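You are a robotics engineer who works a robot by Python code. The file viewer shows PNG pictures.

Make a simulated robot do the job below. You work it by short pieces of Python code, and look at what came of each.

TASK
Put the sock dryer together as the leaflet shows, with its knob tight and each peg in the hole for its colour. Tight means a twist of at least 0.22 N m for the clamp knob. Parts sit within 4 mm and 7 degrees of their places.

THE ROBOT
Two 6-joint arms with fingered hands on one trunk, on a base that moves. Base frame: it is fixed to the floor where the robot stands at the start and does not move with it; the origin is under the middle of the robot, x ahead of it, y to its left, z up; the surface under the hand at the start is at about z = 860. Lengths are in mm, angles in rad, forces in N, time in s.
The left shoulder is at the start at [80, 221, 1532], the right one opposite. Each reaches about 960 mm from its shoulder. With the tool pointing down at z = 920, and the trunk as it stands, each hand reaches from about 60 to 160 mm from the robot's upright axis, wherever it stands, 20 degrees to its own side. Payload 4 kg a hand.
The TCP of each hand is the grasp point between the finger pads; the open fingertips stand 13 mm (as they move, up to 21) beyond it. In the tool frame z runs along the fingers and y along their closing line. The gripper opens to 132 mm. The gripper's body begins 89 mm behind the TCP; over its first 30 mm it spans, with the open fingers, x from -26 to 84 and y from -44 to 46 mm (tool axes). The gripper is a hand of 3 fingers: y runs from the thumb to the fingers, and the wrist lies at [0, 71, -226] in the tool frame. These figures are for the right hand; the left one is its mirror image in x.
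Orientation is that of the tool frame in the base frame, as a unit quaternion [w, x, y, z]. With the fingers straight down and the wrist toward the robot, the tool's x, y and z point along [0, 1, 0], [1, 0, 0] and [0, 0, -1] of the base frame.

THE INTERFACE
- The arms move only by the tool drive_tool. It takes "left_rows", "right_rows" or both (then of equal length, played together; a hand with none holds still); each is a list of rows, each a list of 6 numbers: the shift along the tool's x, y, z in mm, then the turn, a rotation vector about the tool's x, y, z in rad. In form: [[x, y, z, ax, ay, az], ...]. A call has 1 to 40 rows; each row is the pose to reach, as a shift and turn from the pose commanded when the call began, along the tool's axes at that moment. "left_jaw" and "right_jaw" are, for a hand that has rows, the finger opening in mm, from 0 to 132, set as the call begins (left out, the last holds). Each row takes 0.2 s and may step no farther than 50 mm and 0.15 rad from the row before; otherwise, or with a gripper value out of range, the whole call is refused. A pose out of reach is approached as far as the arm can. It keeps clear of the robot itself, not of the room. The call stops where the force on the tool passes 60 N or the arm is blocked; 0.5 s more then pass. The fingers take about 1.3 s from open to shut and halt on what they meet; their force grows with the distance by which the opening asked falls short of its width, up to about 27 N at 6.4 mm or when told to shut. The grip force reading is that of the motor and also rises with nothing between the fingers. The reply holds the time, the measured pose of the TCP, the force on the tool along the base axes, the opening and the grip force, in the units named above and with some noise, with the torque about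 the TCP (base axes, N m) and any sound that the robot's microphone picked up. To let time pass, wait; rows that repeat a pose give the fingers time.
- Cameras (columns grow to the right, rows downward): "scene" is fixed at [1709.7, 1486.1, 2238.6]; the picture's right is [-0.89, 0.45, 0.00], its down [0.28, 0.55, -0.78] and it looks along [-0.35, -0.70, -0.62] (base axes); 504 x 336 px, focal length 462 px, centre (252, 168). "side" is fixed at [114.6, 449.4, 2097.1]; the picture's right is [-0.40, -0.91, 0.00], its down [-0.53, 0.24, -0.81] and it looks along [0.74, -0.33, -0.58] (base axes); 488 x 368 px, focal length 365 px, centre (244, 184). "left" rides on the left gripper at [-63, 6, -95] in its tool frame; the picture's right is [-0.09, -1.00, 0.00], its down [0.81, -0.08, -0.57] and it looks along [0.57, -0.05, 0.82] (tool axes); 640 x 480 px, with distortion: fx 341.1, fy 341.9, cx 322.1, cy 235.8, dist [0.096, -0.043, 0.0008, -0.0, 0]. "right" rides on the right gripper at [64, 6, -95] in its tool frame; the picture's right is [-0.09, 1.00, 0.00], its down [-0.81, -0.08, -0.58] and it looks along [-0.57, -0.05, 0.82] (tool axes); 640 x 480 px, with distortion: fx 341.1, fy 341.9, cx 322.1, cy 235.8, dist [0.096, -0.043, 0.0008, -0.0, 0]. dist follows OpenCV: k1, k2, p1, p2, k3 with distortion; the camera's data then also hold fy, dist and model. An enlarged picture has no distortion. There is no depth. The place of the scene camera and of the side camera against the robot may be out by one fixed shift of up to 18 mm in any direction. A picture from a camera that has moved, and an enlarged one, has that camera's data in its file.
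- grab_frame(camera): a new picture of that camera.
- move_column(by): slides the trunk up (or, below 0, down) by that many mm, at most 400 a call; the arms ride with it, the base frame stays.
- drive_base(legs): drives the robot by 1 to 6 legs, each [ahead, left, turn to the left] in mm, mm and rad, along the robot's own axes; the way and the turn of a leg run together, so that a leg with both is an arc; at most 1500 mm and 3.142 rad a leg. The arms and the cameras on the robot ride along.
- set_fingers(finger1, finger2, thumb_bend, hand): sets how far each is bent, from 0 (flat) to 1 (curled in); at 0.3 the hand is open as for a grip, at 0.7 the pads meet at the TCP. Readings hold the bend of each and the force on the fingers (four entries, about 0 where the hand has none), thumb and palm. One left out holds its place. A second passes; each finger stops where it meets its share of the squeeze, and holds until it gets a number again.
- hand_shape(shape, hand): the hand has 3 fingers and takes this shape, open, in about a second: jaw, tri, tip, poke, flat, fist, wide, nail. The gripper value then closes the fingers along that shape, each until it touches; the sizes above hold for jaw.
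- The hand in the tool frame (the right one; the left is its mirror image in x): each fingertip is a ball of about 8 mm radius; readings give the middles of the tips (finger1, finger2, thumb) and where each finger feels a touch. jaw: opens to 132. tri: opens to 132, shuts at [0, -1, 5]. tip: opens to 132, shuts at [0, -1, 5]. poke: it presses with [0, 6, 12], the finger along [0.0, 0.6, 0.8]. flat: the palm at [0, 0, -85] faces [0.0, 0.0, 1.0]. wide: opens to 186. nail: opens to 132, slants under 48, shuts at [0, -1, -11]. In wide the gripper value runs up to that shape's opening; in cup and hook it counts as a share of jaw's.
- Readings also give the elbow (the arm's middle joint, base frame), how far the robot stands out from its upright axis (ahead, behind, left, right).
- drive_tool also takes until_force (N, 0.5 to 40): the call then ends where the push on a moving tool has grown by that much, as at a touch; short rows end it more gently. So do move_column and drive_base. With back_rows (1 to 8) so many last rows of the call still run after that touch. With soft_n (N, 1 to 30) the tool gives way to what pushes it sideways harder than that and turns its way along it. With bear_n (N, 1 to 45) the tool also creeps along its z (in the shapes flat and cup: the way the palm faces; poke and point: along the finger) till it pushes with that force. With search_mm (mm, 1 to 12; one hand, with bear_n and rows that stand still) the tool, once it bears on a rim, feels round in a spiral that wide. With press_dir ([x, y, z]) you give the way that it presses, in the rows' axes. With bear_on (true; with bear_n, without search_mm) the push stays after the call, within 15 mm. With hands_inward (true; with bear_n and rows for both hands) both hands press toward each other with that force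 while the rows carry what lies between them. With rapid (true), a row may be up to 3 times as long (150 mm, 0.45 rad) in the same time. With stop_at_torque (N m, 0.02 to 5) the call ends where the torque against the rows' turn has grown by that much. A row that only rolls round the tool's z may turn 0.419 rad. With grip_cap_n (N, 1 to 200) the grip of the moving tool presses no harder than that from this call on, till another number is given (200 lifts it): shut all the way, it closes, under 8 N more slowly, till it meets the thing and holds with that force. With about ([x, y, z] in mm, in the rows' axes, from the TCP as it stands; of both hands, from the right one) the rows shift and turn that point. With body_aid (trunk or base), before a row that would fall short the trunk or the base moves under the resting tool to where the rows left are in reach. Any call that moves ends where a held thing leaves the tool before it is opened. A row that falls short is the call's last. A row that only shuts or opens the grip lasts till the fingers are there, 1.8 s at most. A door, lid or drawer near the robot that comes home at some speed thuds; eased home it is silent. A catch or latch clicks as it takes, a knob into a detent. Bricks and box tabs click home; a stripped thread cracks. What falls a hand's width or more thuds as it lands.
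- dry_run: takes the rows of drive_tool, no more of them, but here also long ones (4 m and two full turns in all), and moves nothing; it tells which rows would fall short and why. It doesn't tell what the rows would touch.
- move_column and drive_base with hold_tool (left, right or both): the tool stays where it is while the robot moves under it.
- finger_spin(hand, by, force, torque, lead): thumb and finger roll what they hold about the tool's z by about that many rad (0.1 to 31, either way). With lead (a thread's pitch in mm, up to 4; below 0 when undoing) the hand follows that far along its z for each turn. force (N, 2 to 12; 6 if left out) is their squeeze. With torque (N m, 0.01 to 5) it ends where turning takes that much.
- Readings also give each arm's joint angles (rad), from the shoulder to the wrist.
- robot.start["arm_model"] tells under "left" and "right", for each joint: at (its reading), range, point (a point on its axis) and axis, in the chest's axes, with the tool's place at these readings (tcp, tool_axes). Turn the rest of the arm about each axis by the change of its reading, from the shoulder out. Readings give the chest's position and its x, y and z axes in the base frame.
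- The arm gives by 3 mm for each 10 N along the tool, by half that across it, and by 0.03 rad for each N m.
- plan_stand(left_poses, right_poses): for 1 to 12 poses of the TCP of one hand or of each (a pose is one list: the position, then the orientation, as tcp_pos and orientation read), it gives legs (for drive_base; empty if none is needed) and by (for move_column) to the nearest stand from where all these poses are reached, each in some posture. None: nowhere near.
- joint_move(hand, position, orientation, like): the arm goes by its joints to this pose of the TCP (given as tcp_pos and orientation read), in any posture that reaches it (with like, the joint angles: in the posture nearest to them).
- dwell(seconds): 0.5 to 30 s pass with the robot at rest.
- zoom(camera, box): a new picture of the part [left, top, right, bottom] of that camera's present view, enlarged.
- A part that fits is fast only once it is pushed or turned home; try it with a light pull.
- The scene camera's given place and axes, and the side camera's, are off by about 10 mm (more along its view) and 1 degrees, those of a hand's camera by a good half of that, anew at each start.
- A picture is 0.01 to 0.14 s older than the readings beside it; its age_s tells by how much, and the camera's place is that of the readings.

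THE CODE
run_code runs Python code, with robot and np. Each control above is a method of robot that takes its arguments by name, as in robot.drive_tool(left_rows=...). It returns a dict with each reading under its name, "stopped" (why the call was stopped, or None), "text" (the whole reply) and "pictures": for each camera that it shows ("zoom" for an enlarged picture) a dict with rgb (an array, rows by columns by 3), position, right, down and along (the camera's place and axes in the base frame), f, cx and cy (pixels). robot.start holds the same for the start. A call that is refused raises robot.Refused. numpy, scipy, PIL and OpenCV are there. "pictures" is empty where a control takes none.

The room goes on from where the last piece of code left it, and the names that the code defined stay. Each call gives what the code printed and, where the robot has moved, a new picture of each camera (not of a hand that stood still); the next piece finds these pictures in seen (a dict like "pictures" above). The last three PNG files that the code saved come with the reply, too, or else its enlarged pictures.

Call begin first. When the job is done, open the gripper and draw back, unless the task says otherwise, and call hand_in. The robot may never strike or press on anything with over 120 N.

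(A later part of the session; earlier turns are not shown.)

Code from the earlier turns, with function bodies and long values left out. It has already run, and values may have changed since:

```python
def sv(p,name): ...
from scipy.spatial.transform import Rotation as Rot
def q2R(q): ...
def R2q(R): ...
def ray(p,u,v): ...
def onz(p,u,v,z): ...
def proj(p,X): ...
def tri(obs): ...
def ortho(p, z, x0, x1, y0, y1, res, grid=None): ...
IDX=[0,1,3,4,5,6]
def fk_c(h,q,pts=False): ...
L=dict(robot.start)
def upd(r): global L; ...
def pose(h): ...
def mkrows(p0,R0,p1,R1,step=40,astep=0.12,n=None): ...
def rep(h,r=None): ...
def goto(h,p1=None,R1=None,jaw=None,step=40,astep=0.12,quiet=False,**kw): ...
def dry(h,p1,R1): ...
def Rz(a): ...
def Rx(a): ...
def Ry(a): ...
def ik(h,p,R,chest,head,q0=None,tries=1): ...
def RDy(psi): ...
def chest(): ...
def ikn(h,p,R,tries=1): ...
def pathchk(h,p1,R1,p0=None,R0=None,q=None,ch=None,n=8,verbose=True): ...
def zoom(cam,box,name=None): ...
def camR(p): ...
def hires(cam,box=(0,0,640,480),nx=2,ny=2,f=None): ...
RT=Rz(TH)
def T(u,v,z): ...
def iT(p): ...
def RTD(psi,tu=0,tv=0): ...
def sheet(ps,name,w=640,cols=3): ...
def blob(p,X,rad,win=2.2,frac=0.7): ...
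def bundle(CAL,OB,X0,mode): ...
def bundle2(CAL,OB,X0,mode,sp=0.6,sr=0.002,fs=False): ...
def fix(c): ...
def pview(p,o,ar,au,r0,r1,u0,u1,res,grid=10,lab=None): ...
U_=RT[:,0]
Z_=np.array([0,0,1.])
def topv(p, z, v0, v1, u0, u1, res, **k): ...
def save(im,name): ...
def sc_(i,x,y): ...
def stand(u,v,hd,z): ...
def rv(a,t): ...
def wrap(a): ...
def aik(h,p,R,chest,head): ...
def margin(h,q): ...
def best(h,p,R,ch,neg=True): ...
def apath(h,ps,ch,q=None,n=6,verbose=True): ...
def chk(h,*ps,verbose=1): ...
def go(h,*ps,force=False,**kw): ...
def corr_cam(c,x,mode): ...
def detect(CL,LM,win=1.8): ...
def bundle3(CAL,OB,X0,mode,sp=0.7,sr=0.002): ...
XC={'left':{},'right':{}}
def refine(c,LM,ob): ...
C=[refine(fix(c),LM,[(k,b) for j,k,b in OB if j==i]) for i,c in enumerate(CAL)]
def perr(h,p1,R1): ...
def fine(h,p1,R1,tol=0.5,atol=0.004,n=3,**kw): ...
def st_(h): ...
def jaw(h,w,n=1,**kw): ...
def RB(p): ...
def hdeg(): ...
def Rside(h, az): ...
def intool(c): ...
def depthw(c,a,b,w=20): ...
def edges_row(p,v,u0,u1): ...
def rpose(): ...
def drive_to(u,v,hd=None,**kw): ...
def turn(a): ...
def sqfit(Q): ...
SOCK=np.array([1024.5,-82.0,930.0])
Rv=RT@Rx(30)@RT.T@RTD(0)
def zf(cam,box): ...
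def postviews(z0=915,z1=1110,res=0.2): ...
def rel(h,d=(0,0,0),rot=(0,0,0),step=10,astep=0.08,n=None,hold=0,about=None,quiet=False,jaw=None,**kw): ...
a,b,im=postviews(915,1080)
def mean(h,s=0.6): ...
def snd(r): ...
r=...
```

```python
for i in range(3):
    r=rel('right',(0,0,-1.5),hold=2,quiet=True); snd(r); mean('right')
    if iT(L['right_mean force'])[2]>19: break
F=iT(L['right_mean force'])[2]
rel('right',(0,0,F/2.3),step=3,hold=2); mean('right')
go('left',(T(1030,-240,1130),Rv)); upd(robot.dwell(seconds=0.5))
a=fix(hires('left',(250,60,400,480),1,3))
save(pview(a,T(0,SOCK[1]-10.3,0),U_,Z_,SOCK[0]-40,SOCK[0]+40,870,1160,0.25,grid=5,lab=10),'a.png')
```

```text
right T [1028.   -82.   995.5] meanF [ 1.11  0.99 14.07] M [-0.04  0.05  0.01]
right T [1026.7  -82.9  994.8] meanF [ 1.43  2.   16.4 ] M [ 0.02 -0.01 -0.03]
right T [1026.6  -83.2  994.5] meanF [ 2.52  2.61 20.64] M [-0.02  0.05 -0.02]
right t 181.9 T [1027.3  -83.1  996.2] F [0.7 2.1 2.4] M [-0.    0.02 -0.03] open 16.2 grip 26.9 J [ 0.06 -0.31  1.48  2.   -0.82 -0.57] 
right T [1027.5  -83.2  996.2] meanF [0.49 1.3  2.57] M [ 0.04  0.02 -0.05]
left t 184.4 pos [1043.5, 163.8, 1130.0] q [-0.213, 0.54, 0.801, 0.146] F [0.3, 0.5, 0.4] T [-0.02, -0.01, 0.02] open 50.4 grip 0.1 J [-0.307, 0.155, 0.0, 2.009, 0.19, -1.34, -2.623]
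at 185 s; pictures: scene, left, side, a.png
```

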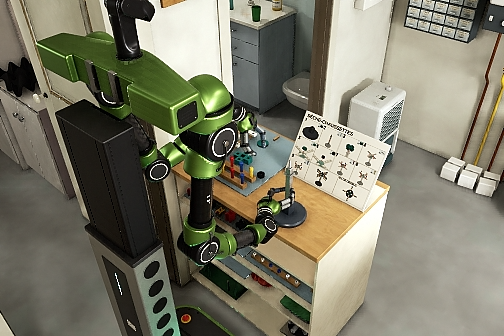

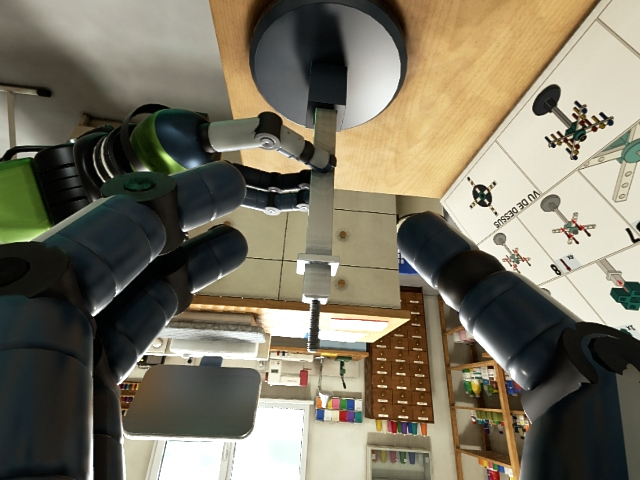

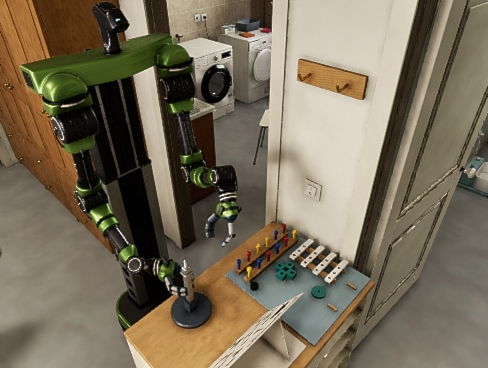

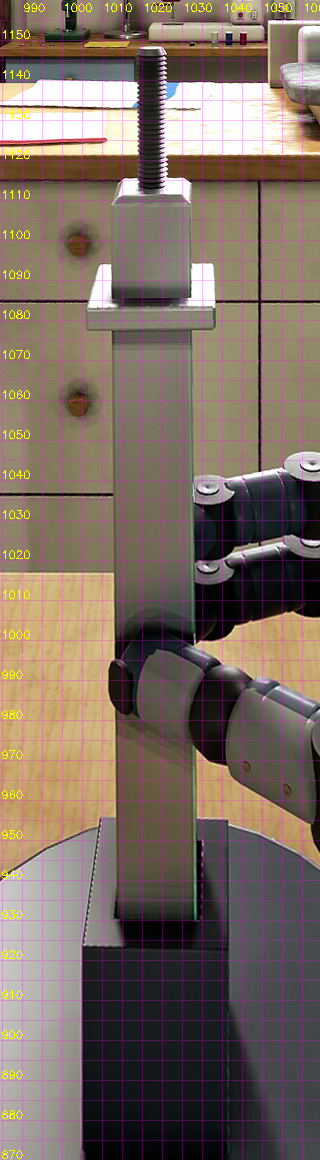

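```python
rel('right',(0,0.6,0.8),hold=1)
jaw('right',60); jaw('right',60,2)
rel('right',(70,0,0),step=15)
tasks={'hub':[(T(873,-471,890),RTD(a)) for a in (5,95,185,275)],
 'a0':[(T(708,-595,900),RTD(a)) for a in (0,180)],'a3':[(T(888,-595,900),RTD(a)) for a in (0,180)],
 'disc':[(T(712,-482,880),RTD(a)) for a in (0,45,90,135)],
 'top':[(T(1024,-82,1170),RTD(a)) for a in (0,90,180,270)],
 'S+v':[(T(1024,-10,1140),RTD(a)) for a in (0,180)],'S-v':[(T(1024,-155,1140),RTD(a)) for a in (0,180)],
 'S+u':[(T(1096,-82,1140),RTD(a)) for a in (90,270)],'S-u':[(T(952,-82,1140),RTD(a)) for a in (90,270)]}
def table(h,ch):
    return ' '.join(k+':'+','.join(('%.1f'%m if m>-0.05 else 'x') for m in [best(h,p,R,ch)[0] for p,R in v]) for k,v in tasks.items())
for su in (1445,1520):
  for sv_ in (-100,-200,-300):
    for sz in (1300,1400,1500,1585):
        print(su,sv_,sz,table('left',stand(su,sv_,180,sz)))
```

```text
right t 185.3 T [1027.7  -82.6  995.7] F [-0.3  0.1  2.8] M [-0.02  0.02 -0.02] open 16.2 grip 27.1 J [ 0.07 -0.31  1.48  1.99 -0.83 -0.57] 
right t 186.7 T [1027.6  -82.5  995.4] F [-0.  -0.3 -0.1] M [ 0.02  0.02 -0.01] open 59.6 grip 0.0 J [ 0.07 -0.31  1.48  1.99 -0.83 -0.57] 
right t 187.4 T [1027.6  -82.5  995.4] F [-0.3  0.3 -0.1] M [-0.02 -0.    0.  ] open 59.5 grip 0.0 J [ 0.07 -0.31  1.48  1.99 -0.83 -0.57] 
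right t 189.9 T [1096.9  -80.8  993.6] F [-1.2  0.  -0.1] M [ 0.01 -0.    0.01] open 59.5 grip 0.1 J [ 0.1  -0.47  1.58  2.02 -0.88 -0.63] 
1445 -100 1300 hub:0.1,0.1,x,x a0:0.3,x a3:0.3,x disc:0.1,0.5,0.4,x top:x,x,x,x S+v:x,x S-v:x,x S+u:x,x S-u:x,x
1445 -100 1400 hub:0.1,0.3,x,0.0 a0:0.3,x a3:0.4,x disc:0.2,0.6,x,x top:x,x,x,x S+v:-0.0,x S-v:x,x S+u:x,x S-u:x,x
1445 -100 1500 hub:0.2,0.5,-0.0,0.3 a0:x,x a3:0.6,0.0 disc:x,x,x,x top:0.1,x,x,-0.0 S+v:0.2,x S-v:0.2,x S+u:x,0.1 S-u:x,0.1
1445 -100 1585 hub:0.2,0.5,x,0.2 a0:x,x a3:0.6,x disc:x,x,x,x top:0.3,x,x,0.2 S+v:0.4,x S-v:0.3,x S+u:x,0.3 S-u:x,0.3
1445 -200 1300 hub:x,-0.0,x,x a0:0.1,x a3:0.2,x disc:-0.0,0.6,0.3,x top:x,x,x,x S+v:x,x S-v:x,x S+u:x,x S-u:x,x
1445 -200 1400 hub:x,0.1,x,0.1 a0:0.2,x a3:0.3,x disc:-0.0,0.6,0.1,x top:x,x,x,x S+v:0.0,x S-v:x,x S+u:x,x S-u:x,0.0
1445 -200 1500 hub:x,0.4,x,0.4 a0:0.1,x a3:0.3,x disc:0.0,x,x,x top:0.1,x,x,0.1 S+v:0.2,x S-v:0.2,x S+u:x,0.2 S-u:x,0.2
1445 -200 1585 hub:x,0.5,x,0.5 a0:x,x a3:0.5,x disc:x,x,x,x top:0.3,x,x,0.3 S+v:0.4,x S-v:0.4,x S+u:x,0.4 S-u:x,0.4
1445 -300 1300 hub:0.0,x,x,0.0 a0:-0.0,x a3:0.0,x disc:x,0.6,0.2,x top:x,x,x,x S+v:0.0,x S-v:x,x S+u:x,x S-u:x,0.1
1445 -300 1400 hub:0.1,0.0,x,0.2 a0:0.0,x a3:0.0,x disc:x,0.6,x,x top:0.0,x,x,0.1 S+v:0.2,x S-v:0.0,x S+u:x,0.1 S-u:x,0.2
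1445 -300 1500 hub:0.1,0.3,x,0.5 a0:0.1,x a3:0.1,x disc:-0.0,x,x,x top:0.2,x,x,0.3 S+v:0.3,x S-v:0.2,x S+u:x,0.3 S-u:x,0.4
1445 -300 1585 hub:0.2,0.4,x,0.6 a0:x,x a3:0.1,-0.0 disc:x,x,x,x top:0.4,x,x,0.5 S+v:0.5,-0.0 S-v:0.4,x S+u:x,0.4 S-u:x,0.6
1520 -100 1300 hub:0.0,0.2,x,-0.0 a0:x,x a3:0.3,x disc:0.2,0.1,x,x top:x,x,x,x S+v:x,x S-v:x,x S+u:x,x S-u:x,x
1520 -100 1400 hub:0.1,0.4,x,0.2 a0:x,x a3:0.4,x disc:x,x,x,x top:-0.0,x,x,x S+v:0.1,x S-v:0.0,x S+u:x,x S-u:x,-0.0
1520 -100 1500 hub:0.1,0.4,x,0.1 a0:x,x a3:0.5,x disc:x,x,x,x top:0.2,x,x,0.0 S+v:0.3,x S-v:0.2,x S+u:x,0.1 S-u:x,0.1
1520 -100 1585 hub:0.2,x,x,x a0:x,x a3:x,x disc:x,x,x,x top:0.3,x,x,0.2 S+v:0.5,x S-v:0.2,x S+u:x,0.3 S-u:x,0.3
1520 -200 1300 hub:x,0.1,x,0.1 a0:0.2,x a3:0.2,x disc:-0.0,0.3,x,x top:x,x,x,x S+v:0.0,x S-v:x,x S+u:x,x S-u:x,-0.0
1520 -200 1400 hub:x,0.2,x,0.2 a0:x,x a3:0.2,x disc:x,x,x,x top:0.0,x,x,-0.0 S+v:0.2,x S-v:0.1,x S+u:x,-0.0 S-u:x,0.1
1520 -200 1500 hub:x,0.5,x,0.5 a0:x,x a3:0.3,x disc:x,x,x,x top:0.2,x,x,0.2 S+v:0.3,x S-v:0.3,x S+u:x,0.2 S-u:x,0.3
1520 -200 1585 hub:x,x,x,x a0:x,x a3:0.4,x disc:x,x,x,x top:0.4,x,x,0.4 S+v:0.5,x S-v:0.4,x S+u:x,0.4 S-u:x,0.5
1520 -300 1300 hub:0.0,-0.0,x,0.1 a0:-0.0,x a3:-0.0,x disc:x,0.2,x,x top:0.0,x,x,0.0 S+v:0.2,x S-v:-0.0,x S+u:x,-0.0 S-u:x,0.2
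1520 -300 1400 hub:0.1,0.2,x,0.3 a0:x,x a3:0.0,x disc:x,x,x,x top:0.1,x,x,0.2 S+v:0.3,x S-v:0.1,x S+u:x,0.1 S-u:x,0.3
1520 -300 1500 hub:0.1,0.4,x,0.6 a0:x,x a3:0.1,x disc:x,x,x,x top:0.3,x,x,0.3 S+v:0.5,-0.0 S-v:0.3,x S+u:x,0.3 S-u:-0.0,0.5
1520 -300 1585 hub:0.2,x,x,x a0:x,x a3:0.1,x disc:x,x,x,x top:0.5,x,x,0.5 S+v:0.6,x S-v:0.5,x S+u:x,0.5 S-u:x,0.6
at 190 s; pictures: scene, right, side
```

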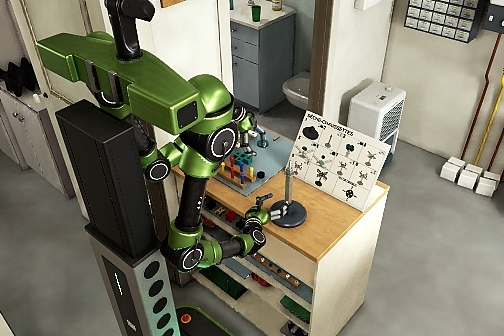

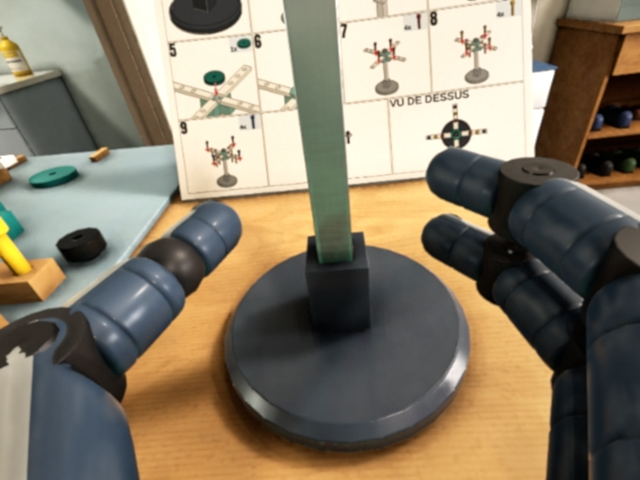

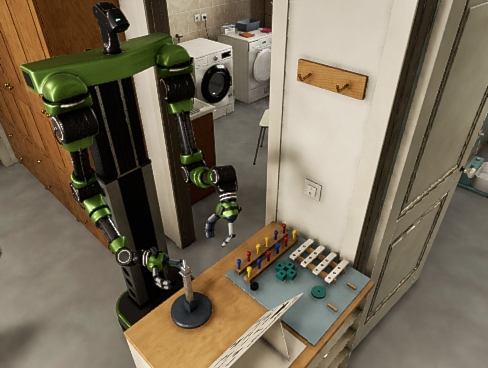

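```python
for name,u in (('a3',888),('a2',828)):
  for tilt in (0,15,30):
    R_=RT@Rx(-tilt)@RT.T@RTD(180)
    res=[]
    for su in (1445,1480,1520):
      for sv_ in range(-300,301,50):
        for sz in range(1300,1590,40):
            m=min(best('left',T(u,-595,z),R_,stand(su,sv_,180,sz))[0] for z in (903,935))
            res.append((round(float(m),2),su,sv_,sz))
    res.sort(reverse=True); print(name,tilt,(RT.T@R_[:,2]).round(2),res[:5])
for sv_ in (-50,50,150,250):
    print(sv_,table('left',stand(1480,sv_,180,1585)))
for sv_ in (-300,-200,-100):
    print('R',sv_,table('right',stand(1480,sv_,180,1585)))
```

```text
a3 0 [ 0.  0. -1.] [(0.0, 1445, -300, 1580), (-0.03, 1445, -100, 1500), (-0.04, 1480, -300, 1540), (-0.05, 1445, -50, 1460), (-0.06, 1445, -200, 1540)]
a3 15 [-0.   -0.26 -0.97] [(0.07, 1445, -50, 1500), (0.06, 1445, 0, 1460), (0.04, 1445, -250, 1580), (0.01, 1445, -150, 1540), (0.01, 1445, -300, 1580)]
a3 30 [-0.   -0.5  -0.87] [(0.12, 1445, 100, 1380), (0.1, 1445, 150, 1300), (0.09, 1445, -50, 1500), (0.08, 1445, 50, 1420), (0.07, 1445, 0, 1460)]
a2 0 [ 0.  0. -1.] [(-0.1, 1445, -300, 1500), (-0.15, 1445, -200, 1460), (-0.2, 1480, -250, 1420), (-0.2, 1445, -150, 1420), (-0.21, 1445, -100, 1380)]
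a2 15 [-0.   -0.26 -0.97] [(-0.07, 1445, 0, 1340), (-0.07, 1445, -150, 1460), (-0.09, 1445, -300, 1500), (-0.11, 1445, -50, 1380), (-0.11, 1445, -100, 1420)]
a2 30 [-0.   -0.5  -0.87] [(-0.03, 1445, 50, 1300), (-0.03, 1445, 0, 1380), (-0.05, 1445, -150, 1460), (-0.07, 1480, -50, 1340), (-0.08, 1445, 0, 1340)]
-50 hub:0.4,x,x,x a0:x,x a3:0.1,x disc:x,x,x,x top:0.3,x,x,0.1 S+v:0.4,x S-v:0.2,x S+u:x,0.2 S-u:x,0.2
50 hub:0.0,x,x,x a0:x,x a3:x,x disc:x,x,x,x top:0.1,x,x,-0.0 S+v:0.3,x S-v:x,x S+u:x,0.0 S-u:x,0.1
150 hub:x,x,x,x a0:x,x a3:x,x disc:x,x,x,x top:x,x,x,x S+v:0.0,x S-v:0.1,x S+u:x,x S-u:-0.0,x
250 hub:x,x,x,x a0:x,x a3:x,x disc:x,x,x,x top:0.1,0.0,x,x S+v:-0.0,x S-v:0.3,x S+u:0.1,x S-u:0.1,x
R -300 hub:x,x,x,x a0:x,x a3:x,x disc:x,x,x,x top:x,x,x,x S+v:0.0,x S-v:0.1,x S+u:x,x S-u:-0.0,-0.0
R -200 hub:x,x,x,x a0:x,x a3:x,x disc:x,x,x,x top:0.1,0.0,x,x S+v:x,x S-v:0.3,x S+u:0.1,x S-u:0.1,x
R -100 hub:x,x,x,x a0:x,x a3:x,x disc:x,x,x,x top:0.3,0.1,x,x S+v:0.2,x S-v:0.5,x S+u:0.2,x S-u:0.2,x
at 190 s; pictures: none, as the robot has not moved
```

```python
def camtool(h):
    c=corr_cam({'cam':h,'pose':(np.zeros(3),np.eye(3))},XC[h]['tcp'],'tcp'); return c['position'],camR(c)
def lookpose(h,target,az,el,d,roll):
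    # camera at distance d from target, seen from the target at azimuth az (T frame) and elevation el
    b=RT@np.array([np.cos(np.radians(az))*np.cos(np.radians(el)),np.sin(np.radians(az))*np.cos(np.radians(el)),np.sin(np.radians(el))])
    al=-b; r_=np.cross(al,Z_); r_/=np.linalg.norm(r_); dn=np.cross(al,r_)
    Rc=np.array([r_,dn,al]).T@Rz(roll); o,Rct=camtool(h); R=Rc@Rct.T
    return np.array(target)+b*d-R@o,R
def elbow(h,q,ch):
    P=fk_c(h,q,True)[2]; C_=rv([0,0,1],ch[1]); return iT(C_@P[2]+ch[0]),iT(C_@P[4]+ch[0])
ch=stand(1450,-230,180,1585); res=[]
for az in range(20,121,10):
  for el in (5,15,25):
    for roll in range(-180,180,30):
      p,R=lookpose('right',T(1024,-82,1110),az,el,330,roll)
      qs=[q for q in aik('right',p,R,*ch) if q[5]<0 and margin('right',q)>0.25]
      for q in qs: res.append((az,el,roll,round(margin('right',q),2),iT(p).round(0),q[IDX].round(2),*[x.round(0) for x in elbow('right',q,ch)]))
for r_ in res:
    if r_[1]==15: print(*r_)
print(L['right_joint angles'])
```

```text
60 15 120 0.27 [1129.  105. 1164.] [ 1.43 -0.49  2.1   1.76 -1.74  1.81] [1391. -150. 1236.] [1342.  190. 1212.]
60 15 150 0.27 [1131.  104. 1163.] [ 1.31 -0.49  2.3   1.37 -1.54  2.34] [1408. -146. 1236.] [1318.  183. 1280.]
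70 15 120 0.27 [1095.  120. 1164.] [ 1.26 -0.32  1.98  1.76 -1.73  1.87] [1395.  -86. 1217.] [1290.  241. 1212.]
70 15 150 0.39 [1097.  119. 1163.] [ 1.17 -0.31  2.17  1.38 -1.58  2.39] [1401.  -81. 1216.] [1268.  230. 1280.]
80 15 150 0.37 [1061.  129. 1163.] [ 1.05 -0.14  2.03  1.39 -1.64  2.4 ] [1378.  -23. 1209.] [1210.  268. 1280.]
90 15 150 0.31 [1024.  132. 1163.] [ 0.94  0.01  1.87  1.41 -1.7   2.39] [1346.   24. 1211.] [1146.  295. 1280.]
[0.098, -0.469, 0.0, 1.576, 2.018, -0.878, -0.628]
at 190 s; pictures: none, as the robot has not moved
```

```python
pw,Rw=lookpose('right',T(1024,-82,1110),80,15,380,150)
off=T(rpose()[0]-1450,rpose()[1]+230,L['chest position'][2]-1585)
p0,R0=pose('right')
ps=[(T(1150,-20,1040),R0),(T(1170,100,1080),R0@Rot.from_rotvec(0.5*Rot.from_matrix(R0.T@Rw).as_rotvec()).as_matrix()),(pw+off,Rw)]
print(iT(pw+off),np.degrees(np.linalg.norm(Rot.from_matrix(R0.T@Rw).as_rotvec())))
chk('right',*ps,verbose=1)
psl=[(T(1090,-330,1100),RTD(-20)),(T(1090,-400,1080),RTD(-90))]
chk('left',*psl,verbose=1)
```

```text
[1178.091  165.067 1123.195] 120.7127642981639
[ 0.62 -0.59  1.78  1.68 -1.32 -0.39] 0.56
[ 1.11 -0.43  2.09  1.53 -1.64  1.13] 0.36
[ 1.15 -0.03  1.95  1.42 -1.73  2.42] 0.28
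[-0.34  0.02  2.16  0.02 -1.49 -3.16] -0.16
[-0.    0.12  1.98  0.78 -1.98 -4.36] -1.36
at 190 s; pictures: none, as the robot has not moved
```

```python
BOX={'table':[575,1125,-693,155,0,870],'wall':[540,1140,-900,-700,0,2500],'pegs':[945,1045,-665,-315,870,960],'slats':[690,900,-680,-530,870,908],
     'leaf1':[610,810,-268,158,870,930],'leaf2':[610,775,-268,158,870,1000],'leaf3':[610,735,-268,158,870,1080],'leaf4':[610,690,-268,158,870,1165],
     'post':[1007,1042,-100,-64,870,1088],'stud':[1012,1036,-94,-70,1088,1148],'base':[950,1100,-157,-7,870,880]}
HELD={'left':[],'right':[]}
def spheres(h,q,ch,op=None):
    p,R,P=fk_c(h,q,True); C_=rv([0,0,1],ch[1]); w=(L[h+'_opening'] if op is None else op)/2+8; s=1 if h=='right' else -1
    tl=[((12,w,5),9),((-12,w,5),9),((0,-w,4),9),((0,w+22,-25),22),((0,-w-20,-25),14),((0,max(w,30)+15,-60),24),((0,-max(w,30)-15,-60),16),((0,0,-115),46),((s*66,6,-108),26),((0,26,-172),45),((0,71,-226),55)]+HELD[h]
    out=[(p+R@np.array(a,float),r) for a,r in tl]
    out+=[(P[2]+(P[4]-P[2])*t,r) for t,r in ((0,68),(.25,55),(.5,48),(.75,45))]+[((P[1]+P[2])/2,60)]
    X=np.array([a for a,r in out])@C_.T+ch[0]
    return X@RT,np.array([r for a,r in out],float)
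def clear(h,q,ch,other=None,skip=()):
    X,r=spheres(h,q,ch); best_=(1e9,'')
    for k,b in BOX.items():
        if k in skip: continue
        b=np.array(b,float).reshape(3,2); d=np.linalg.norm(np.maximum(0,np.maximum(b[:,0]-X,X-b[:,1])),axis=1)-r
        if d.min()<best_[0]: best_=(round(float(d.min()),0),k+str(int(d.argmin())))
    if other is not None:
        d=np.linalg.norm(X[:,None]-other[0][None],axis=2)-r[:,None]-other[1][None]
        if d.min()<best_[0]: best_=(round(float(d.min()),0),'other'+str(np.unravel_index(d.argmin(),d.shape)))
    return best_
def qnow(h):
    q=np.array(L[h+'_joint angles']); o=aik(h,*pose(h),*chest())
    if not o: return q
    return min([q+wrap(x-q) for x in o],key=lambda x:np.abs(x-q).max())
def fkb(h,q,ch):
    p,R=fk_c(h,q); C_=rv([0,0,1],ch[1]); return C_@p+ch[0],C_@R
def oth(h): return 'left' if h=='right' else 'right'
def jplan(h,*tg,skip=(),verbose=True):
    ch=chest(); qs=[qnow(h)]
    for t in tg:
        if isinstance(t,tuple):
            m,q=best(h,t[0],t[1],ch)
            if q is None: print('unreachable',iT(t[0])); return None
            qs.append(q)
        else: qs.append(np.array(t,float))
    O=spheres(oth(h),qnow(oth(h)),ch); path=[]; info=[]
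    for a,b in zip(qs[:-1],qs[1:]):
        seg=[a+(b-a)*s for s in np.linspace(0,1,61)]; path+=seg
        cl=min(clear(h,q,ch,O,skip) for q in seg[::3]); mg=min(margin(h,b),9); zs=[fkb(h,q,ch)[0][2] for q in seg[::6]]
        info.append((cl[0],mg))
        if verbose: print('  ->',b[IDX].round(2),'clear',cl,'margin',round(mg,2),'zmin',round(min(zs)))
    return dict(h=h,path=path,cl=min(i[0] for i in info),mg=min(i[1] for i in info),ch=ch)
def jrun(pl,step=30,astep=0.12,mincl=12,**kw):
    if pl is None or pl['cl']<mincl or pl['mg']<0.0: print('NOT RUN'); return None
    h=pl['h']; ps=[fkb(h,q,pl['ch']) for q in pl['path']]; keep=[]; last=ps[0]
    for i,x in enumerate(ps[1:],1):
        nx=ps[min(i+1,len(ps)-1)]
        if i==len(ps)-1 or np.linalg.norm(nx[0]-last[0])>step or np.linalg.norm(Rot.from_matrix(last[1].T@nx[1]).as_rotvec())>astep: keep.append(x); last=x
    for k in range(0,len(keep),40):
        p0,R0=pose(h)
        rows=[list(map(float,np.r_[R0.T@(p-p0),Rot.from_matrix(R0.T@R).as_rotvec()])) for p,R in keep[k:k+40]]
        # keep each call's turn under pi
        n=len(rows)
        r=None; j=k
        break
    j=0
    while j<len(keep):
        p0,R0=pose(h); rows=[]
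        while j<len(keep) and len(rows)<40:
            p,R=keep[j]; w=Rot.from_matrix(R0.T@R).as_rotvec()
            if np.linalg.norm(w)>2.6 and rows: break
            rows.append(list(map(float,np.r_[R0.T@(p-p0),w]))); j+=1
        r=upd(robot.drive_tool(**{h+'_rows':rows},**kw)); snd(r); kw.pop(h+'_jaw',None)
        e=np.linalg.norm(pose(h)[0]-keep[j-1][0])
        if r['stopped'] or e>15: print('PROBLEM',e,r['stopped']); st_(h); return None
    st_(h); return r
def jgo(h,*tg,skip=(),**kw): return jrun(jplan(h,*tg,skip=skip),**kw)
def column(z,**kw):
    r=upd(robot.move_column(by=float(z-L['chest position'][2]),**kw)); print('chest',L['chest position'][2],r['stopped']); return r
go('right',*ps)
pl=jplan('left',(T(1090,-400,1100),RT@Ry(20)@RT.T@RTD(90)))
print(iT(RT@Ry(20)@RT.T@RTD(90)[:,2]))
```

```text
right t 190.8 pos [1057.3, 359.8, 1008.7] q [0.695, 0.128, -0.694, 0.136] F [-0.2, 0.3, -0.2] T [0.0, -0.02, -0.01] open 59.8 grip 0.0 J [0.239, -0.525, 0.0, 1.651, 1.902, -0.99, -0.543]  
off by 63.2599555311863
clock: 190.8
left_tcp_pos: [1043.3, 163.4, 1129.7]
left_orientation: [-0.213, 0.54, 0.801, 0.146]
left_wrist_force: [0.1, -0.4, 0.9]
left_ft_torque: [0.02, -0.01, -0.01]
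left_opening: 50.4
left_gripper_force: 0.1
left_shape: jaw
left_bend: [0.55, 0.55, 0.55]
left_finger forces: [0.0, 0.0, 0.0, 0.1, 0.1, 0.1]
left_fingertips: [[-11.8, 33.4, 4.4], [11.8, 33.0, 4.8], [0.6, -34.3, 4.1]]
left_joint angles: [-0.307, 0.155, 0.0, 2.007, 0.19, -1.34, -2.623]
left_elbow: [1454.8, 114.6, 1167.0]
right_tcp_pos: [1057.3, 359.8, 1008.7]
right_orientation: [0.695, 0.128, -0.694, 0.136]
right_wrist_force: [-0
  -> [-0.41  0.    2.14 -0.86 -1.98 -1.47] clear (112.0, 'pegs2') margin 0.03 zmin 1090
[-0.342  0.    -0.94 ]
at 191 s; pictures: scene, right, side
```

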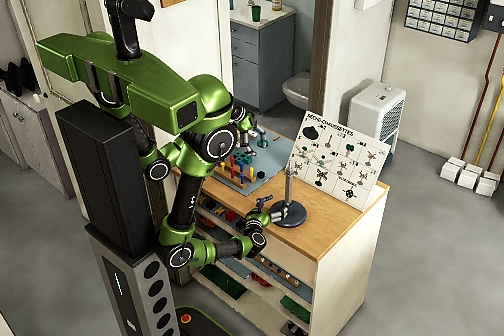

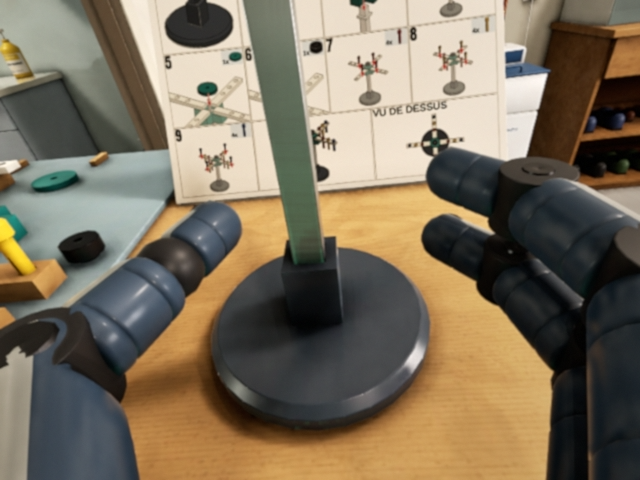

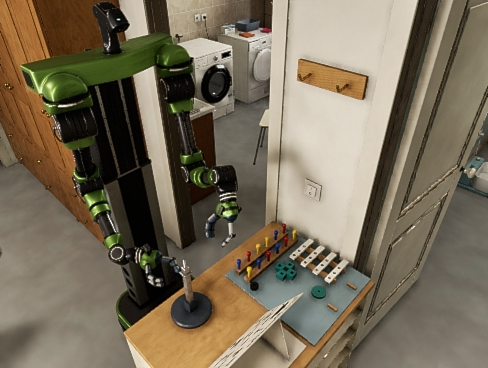

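```python
print(L['text'][-700:])
print(dry('right',*ps[0])); print(dry('right',T(1120,60,1060),pose('right')[1]))
```

```text
finger forces: [0.0, 0.0, 0.1, 0.1, 0.0, 0.0]
right_fingertips: [[11.7, 38.7, 5.6], [-12.2, 37.6, 4.7], [-0.1, -39.0, 4.2]]
right_joint angles: [0.239, -0.525, 0.0, 1.651, 1.902, -0.99, -0.543]
right_elbow: [1532.3, 556.8, 1189.5]
right hand out of reach, approached as far as the arm can: row 2 (row 2: the arm would meet the robot's body; short by 33.0 mm and 0.0 rad)
right joints allow a turn about the tool's z of: [1.047, -1.047]
trunk travel left (down, up): [-785.0, 55.0]
robot x, y, heading: [1535.9, 360.1, -2.739]
stands out: [603.0, 290.0, 311.0, 320.0]
chest position: [1536.0, 359.2, 1531.9]
chest axes: [[-0.9198, -0.3923, -0.0011], [0.3923, -0.9198, 0.0001], [-0.0011, -0.0003, 1.0]]
right hand would fall short: row 1, 2 (row 1: the arm would meet the robot's body; short by 32.0 mm and 0.0 rad; the last pose is in reach with the trunk moved by -750.0 mm; with body_aid the robot looks for a place from which the rows are in reach)
right fingertips at the last pose, as now bent (base frame): [[1056.0, 446.0, 1051.0], [1056.0, 445.0, 1027.0], [1085.0, 374.0, 1040.0]]
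right hand would fall short: row 1, 2, 3, 4 (row 1: the arm would meet the robot's body; short by 34.0 mm and 0.0 rad; the last pose is in reach with the trunk moved by 50.0 mm; with body_aid the robot looks for a place from which the rows are in reach)
right fingertips at the last pose, as now bent (base frame): [[999.0, 509.0, 1072.0], [999.0, 509.0, 1048.0], [1028.0, 437.0, 1060.0]]
at 191 s; pictures: scene, side
```

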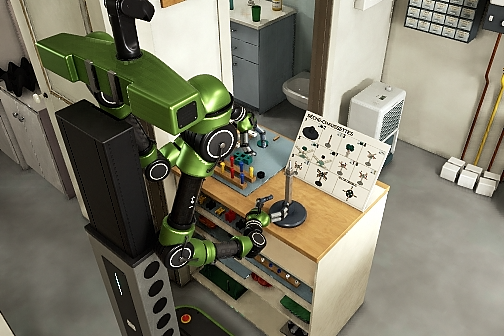

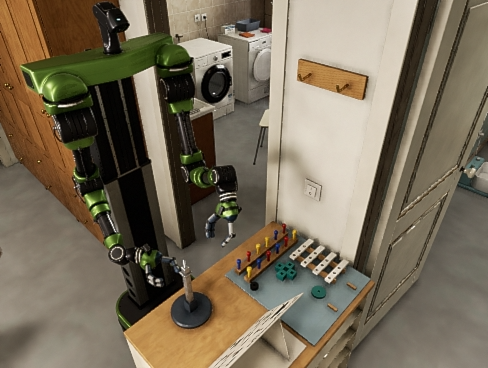

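```python
pl=jplan('right',(pw+off,Rw))
if jrun(pl): 
    jgo('left',(T(1100,-420,1080),RT@Ry(20)@RT.T@RTD(90)))
```

```text
-> [ 1.15 -0.03  1.96  1.42 -1.72  2.43] clear (15.0, 'post2') margin 0.28 zmin 1009
PROBLEM 259.3865138986076 None
right t 191.5 T [1113.1  -60.2 1008.4] F [ 0.2 -0.3  0.2] M [ 0.   -0.04  0.02] open 59.8 grip 0.1 J [ 0.25 -0.52  1.65  1.9  -1.   -0.52]
at 191 s; pictures: scene, side
```

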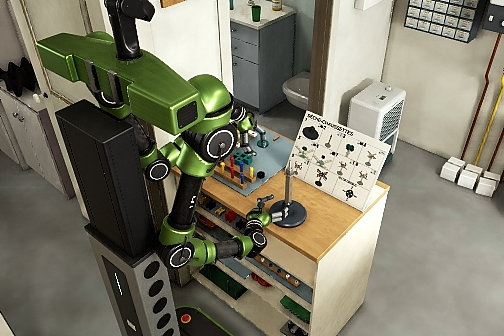

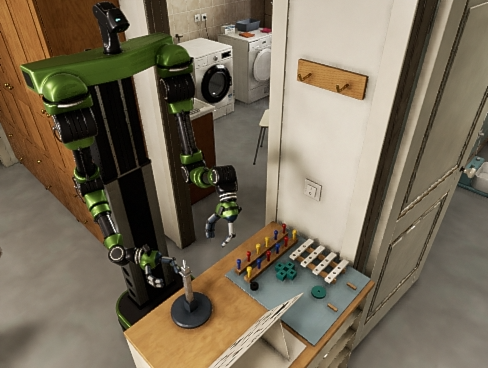

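```python
drive_to(1690,-240)
off=T(rpose()[0]-1450,rpose()[1]+230,L['chest position'][2]-1585)
q=qnow('right'); q1=q.copy(); q1[1]=-0.25
pl=jplan('right',q1,(pw+off,Rw))
r=jrun(pl)
if r is None: print(L['text'][-500:])
```

```text
robot [1693.  -241.9 -179. ] None stands out [604.0, 290.0, 310.0, 321.0]
  -> [ 0.23 -0.25  1.64  1.91 -0.98 -0.52] clear (72.0, 'post2') margin 0.9 zmin 1008
  -> [ 1.16 -0.04  1.96  1.43 -1.73  2.42] clear (69.0, 'stud2') margin 0.27 zmin 1100
right t 200.8 T [1313.5  164.3 1124.7] F [ 0.1 -1.   0.3] M [-0.02 -0.01 -0.02] open 59.8 grip 0.1 J [ 1.18 -0.04  1.98  1.44 -1.74  2.44]
at 201 s; pictures: scene, right, left, side
```

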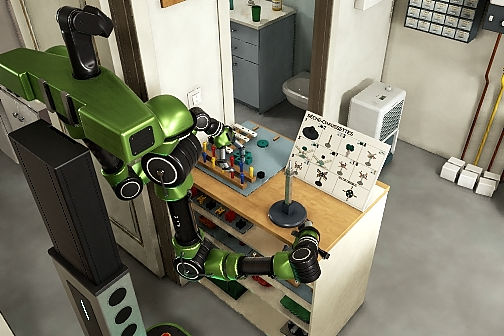

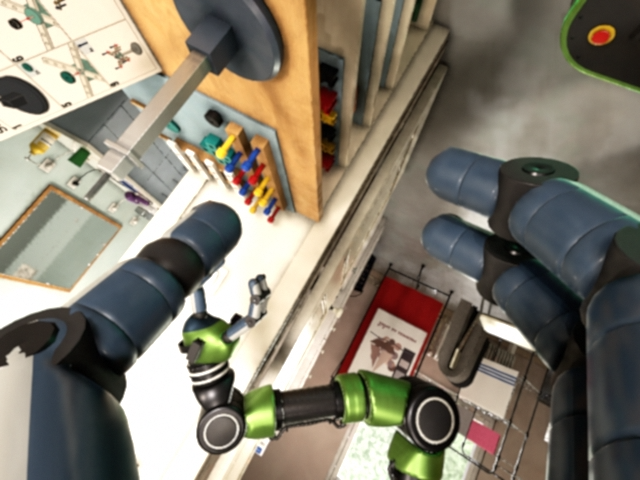

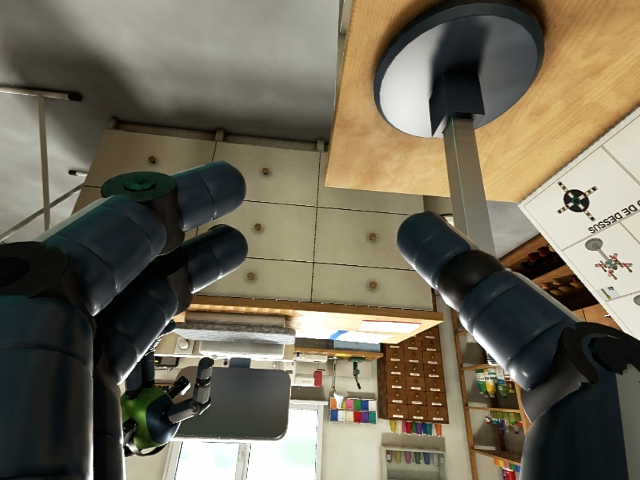

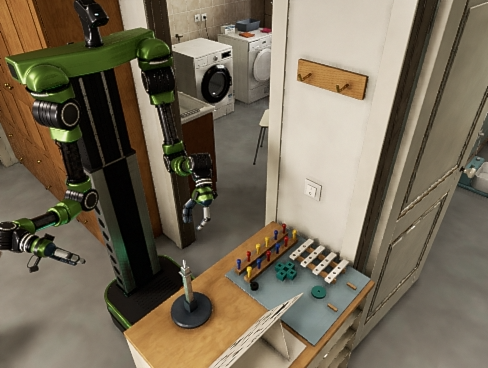

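```python
pics=[]
for sh in ('tri','tip','nail','jaw'):
    upd(robot.hand_shape(shape=sh,hand='left'))
    for w in (90,50,20):
        upd(robot.drive_tool(left_rows=[[0]*6],left_jaw=w)); r=upd(robot.drive_tool(left_rows=[[0]*6]*2))
        print(sh,w,L['left_opening'],L['left_fingertips'],L['left_bend'])
        if w==20: pics.append(robot.grab_frame(camera='left')['pictures']['left']['rgb'])
save(np.vstack([np.hstack(pics[:2]),np.hstack(pics[2:])]),'a.png')
```

```text
tri 90 91.5 [[-11.8, 53.6, 6.3], [12.2, 52.3, 5.8], [0.4, -53.3, 3.7]] [0.43, 0.43, 0.43]
tri 50 49.7 [[-11.6, 33.9, 5.2], [12.1, 33.1, 6.1], [-0.2, -34.2, 3.4]] [0.55, 0.55, 0.55]
tri 20 19.8 [[-12.1, 17.8, 5.5], [11.4, 16.4, 4.9], [-0.1, -18.5, 4.5]] [0.64, 0.64, 0.64]
tip 90 89.1 [[-12.7, 52.8, 5.5], [11.8, 53.2, 5.4], [0.1, -54.5, 3.8]] [0.43, 0.43, 0.43]
tip 50 49.0 [[-11.7, 32.9, 6.1], [11.5, 32.8, 5.9], [1.0, -34.0, 4.0]] [0.55, 0.55, 0.55]
tip 20 20.3 [[-12.8, 18.1, 5.8], [12.3, 17.7, 5.0], [0.0, -19.1, 4.6]] [0.64, 0.64, 0.64]
nail 90 89.6 [[-11.8, 53.3, 4.9], [12.1, 52.7, 5.7], [-0.4, -54.4, 4.3]] [0.43, 0.43, 0.43]
nail 50 49.9 [[-12.2, 32.5, -8.7], [12.4, 34.1, -9.2], [-0.2, -34.9, -10.9]] [0.58, 0.58, 0.48]
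nail 20 20.0 [[-12.1, 17.8, -11.7], [12.2, 18.0, -11.4], [-0.4, -19.1, -13.0]] [0.7, 0.7, 0.48]
jaw 90 90.3 [[-12.1, 52.5, 4.8], [11.8, 52.1, 4.4], [0.0, -53.9, 4.2]] [0.43, 0.43, 0.42]
jaw 50 50.1 [[-11.7, 32.1, 4.6], [12.1, 33.0, 5.5], [-0.2, -34.7, 3.6]] [0.55, 0.55, 0.55]
jaw 20 21.0 [[-11.5, 18.4, 5.2], [12.2, 18.0, 5.2], [0.0, -18.7, 4.2]] [0.64, 0.64, 0.64]
at 230 s; pictures: scene, left, side, a.png
```

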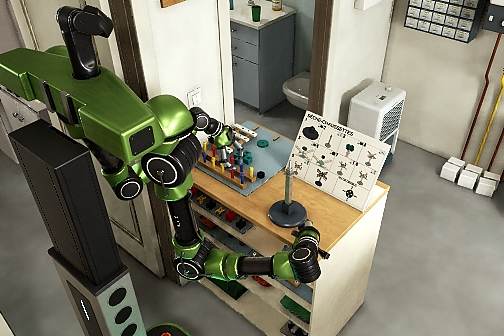

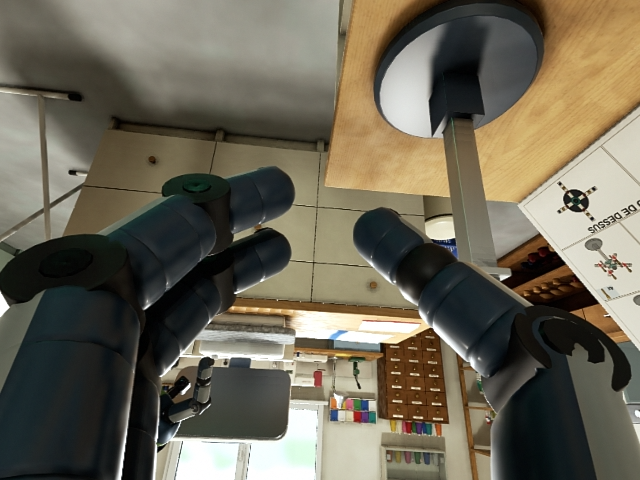

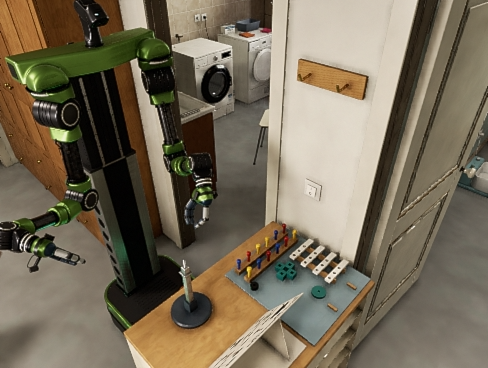

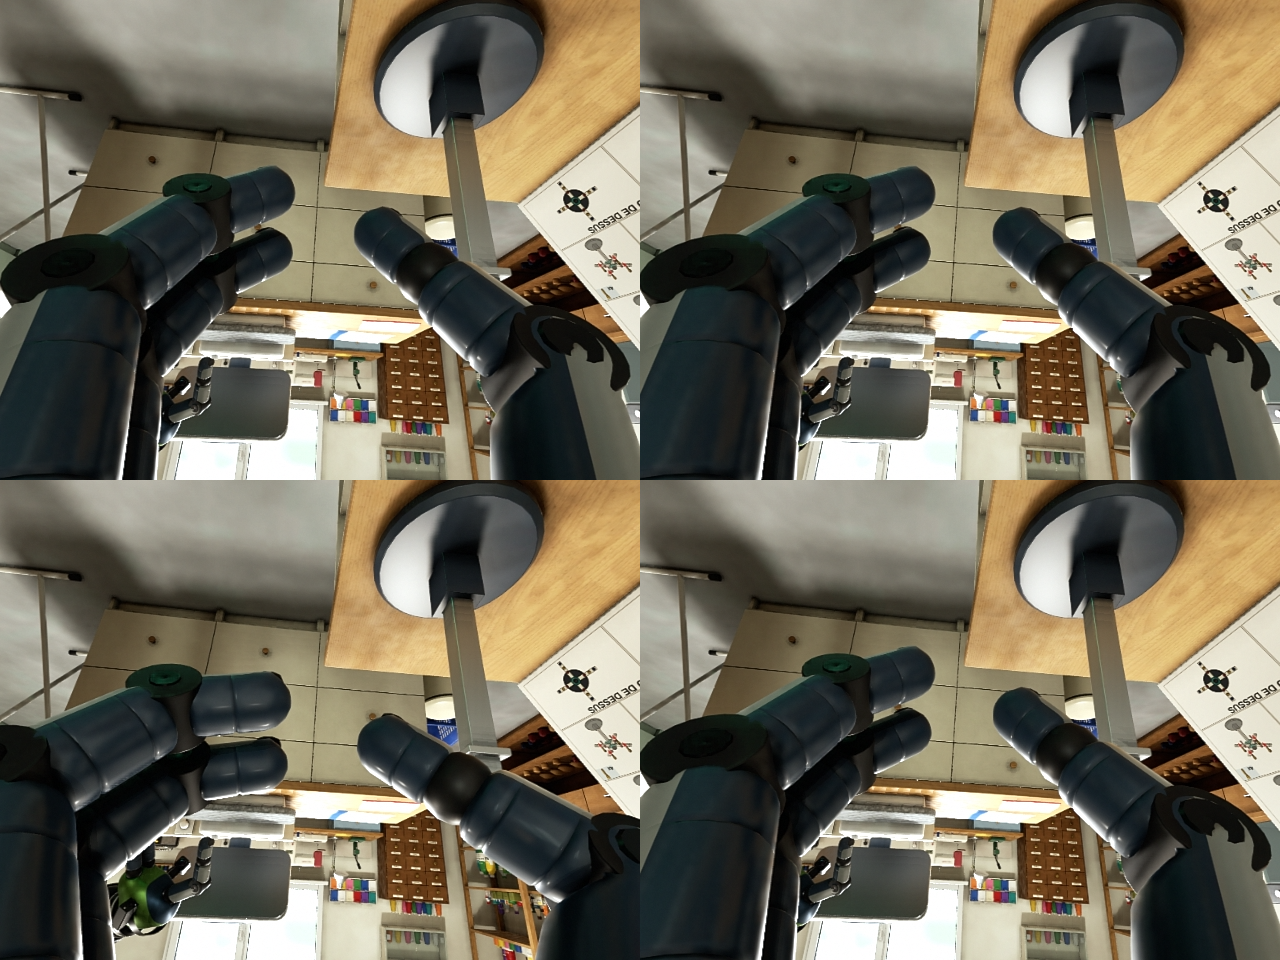

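```python
def RTt(psi,tu=0,tv=0): return RT@Rx(tu)@Ry(tv)@RT.T@RTD(psi)
r=jgo('left',(T(1170,-440,1050),RTt(90,0,5)),left_jaw=110)
if r: 
    turn(-(180+rpose()[2])) if abs(180-abs(rpose()[2]))>2 else None
    drive_to(1455,-230)
st_('left'); st_('right')
```

```text
-> [-0.23  0.19  1.79 -0.76 -1.95 -1.63] clear (132.0, 'pegs2') margin 0.06 zmin 1050
left t 233.1 T [1167.5 -443.4 1049. ] F [0.1 0.6 0. ] M [-0.01 -0.03 -0.03] open 110.7 grip 0.1 J [-0.23  0.19  1.8  -0.77 -1.96 -1.64] 
robot [1440.6 -231.9 -179.2] None stands out [552.0, 290.0, 307.0, 612.0]
left t 235.3 T [ 922.6 -428.  1049.8] F [-0.1  0.9  0.1] M [ 0.   -0.04  0.05] open 110.7 grip 0.0 J [-0.23  0.18  1.8  -0.77 -1.96 -1.64] 
right t 235.3 T [1071.4  176.5 1125.1] F [-0.5  0.1 -1.1] M [ 0.    0.01 -0.01] open 59.8 grip 0.0 J [ 1.18 -0.04  1.98  1.44 -1.75  2.43]
at 235 s; pictures: scene, right, left, side
```

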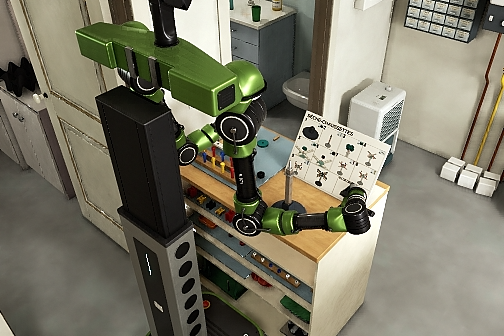

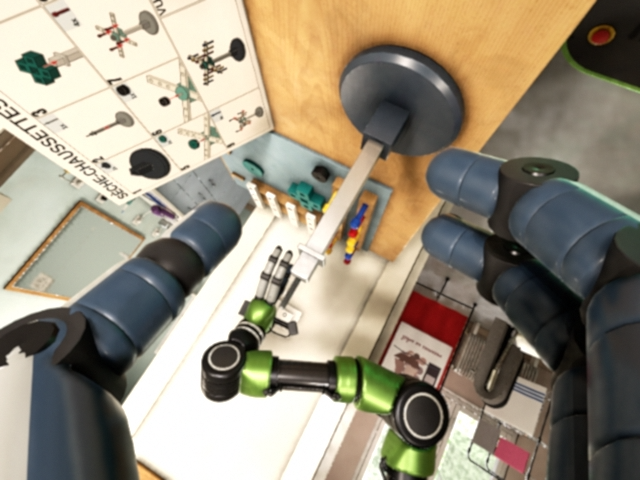

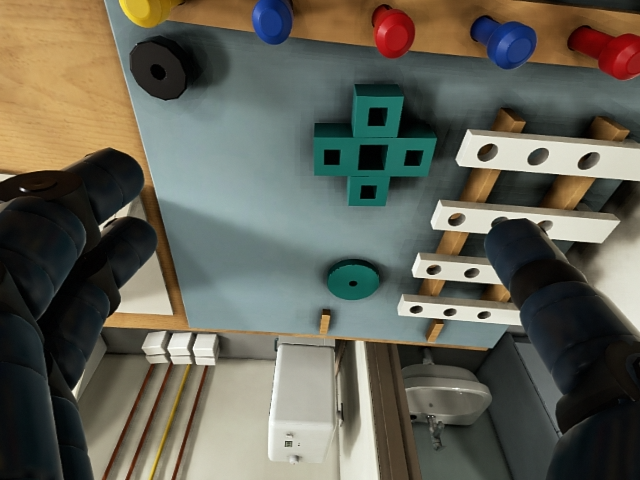

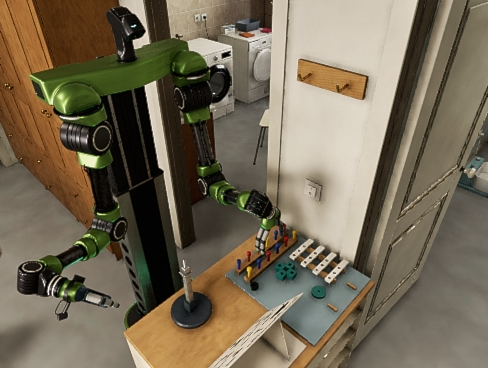

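```python
upd(robot.dwell(seconds=0.5))
Hh=zf('left',[295,70,455,220]); Hk=zf('left',[115,25,205,110]); Hs=fix(hires('left',(420,90,640,270),1,1))
save(np.hstack([topv(Hh,894.4,-530,-410,815,935,0.15,grid=5,lab=10)]),'a.png')
save(np.vstack([topv(Hs,905.6,-690,-520,860,915,0.15,grid=5,lab=10),topv(C[0],905.6,-690,-520,680,735,0.15,grid=5,lab=10)]),'b.png')
save(np.hstack([Hk['rgb'],Hh['rgb']]),'c.png')
```

```text
at 236 s; pictures: scene, right, left, side, a.png, b.png, c.png
```

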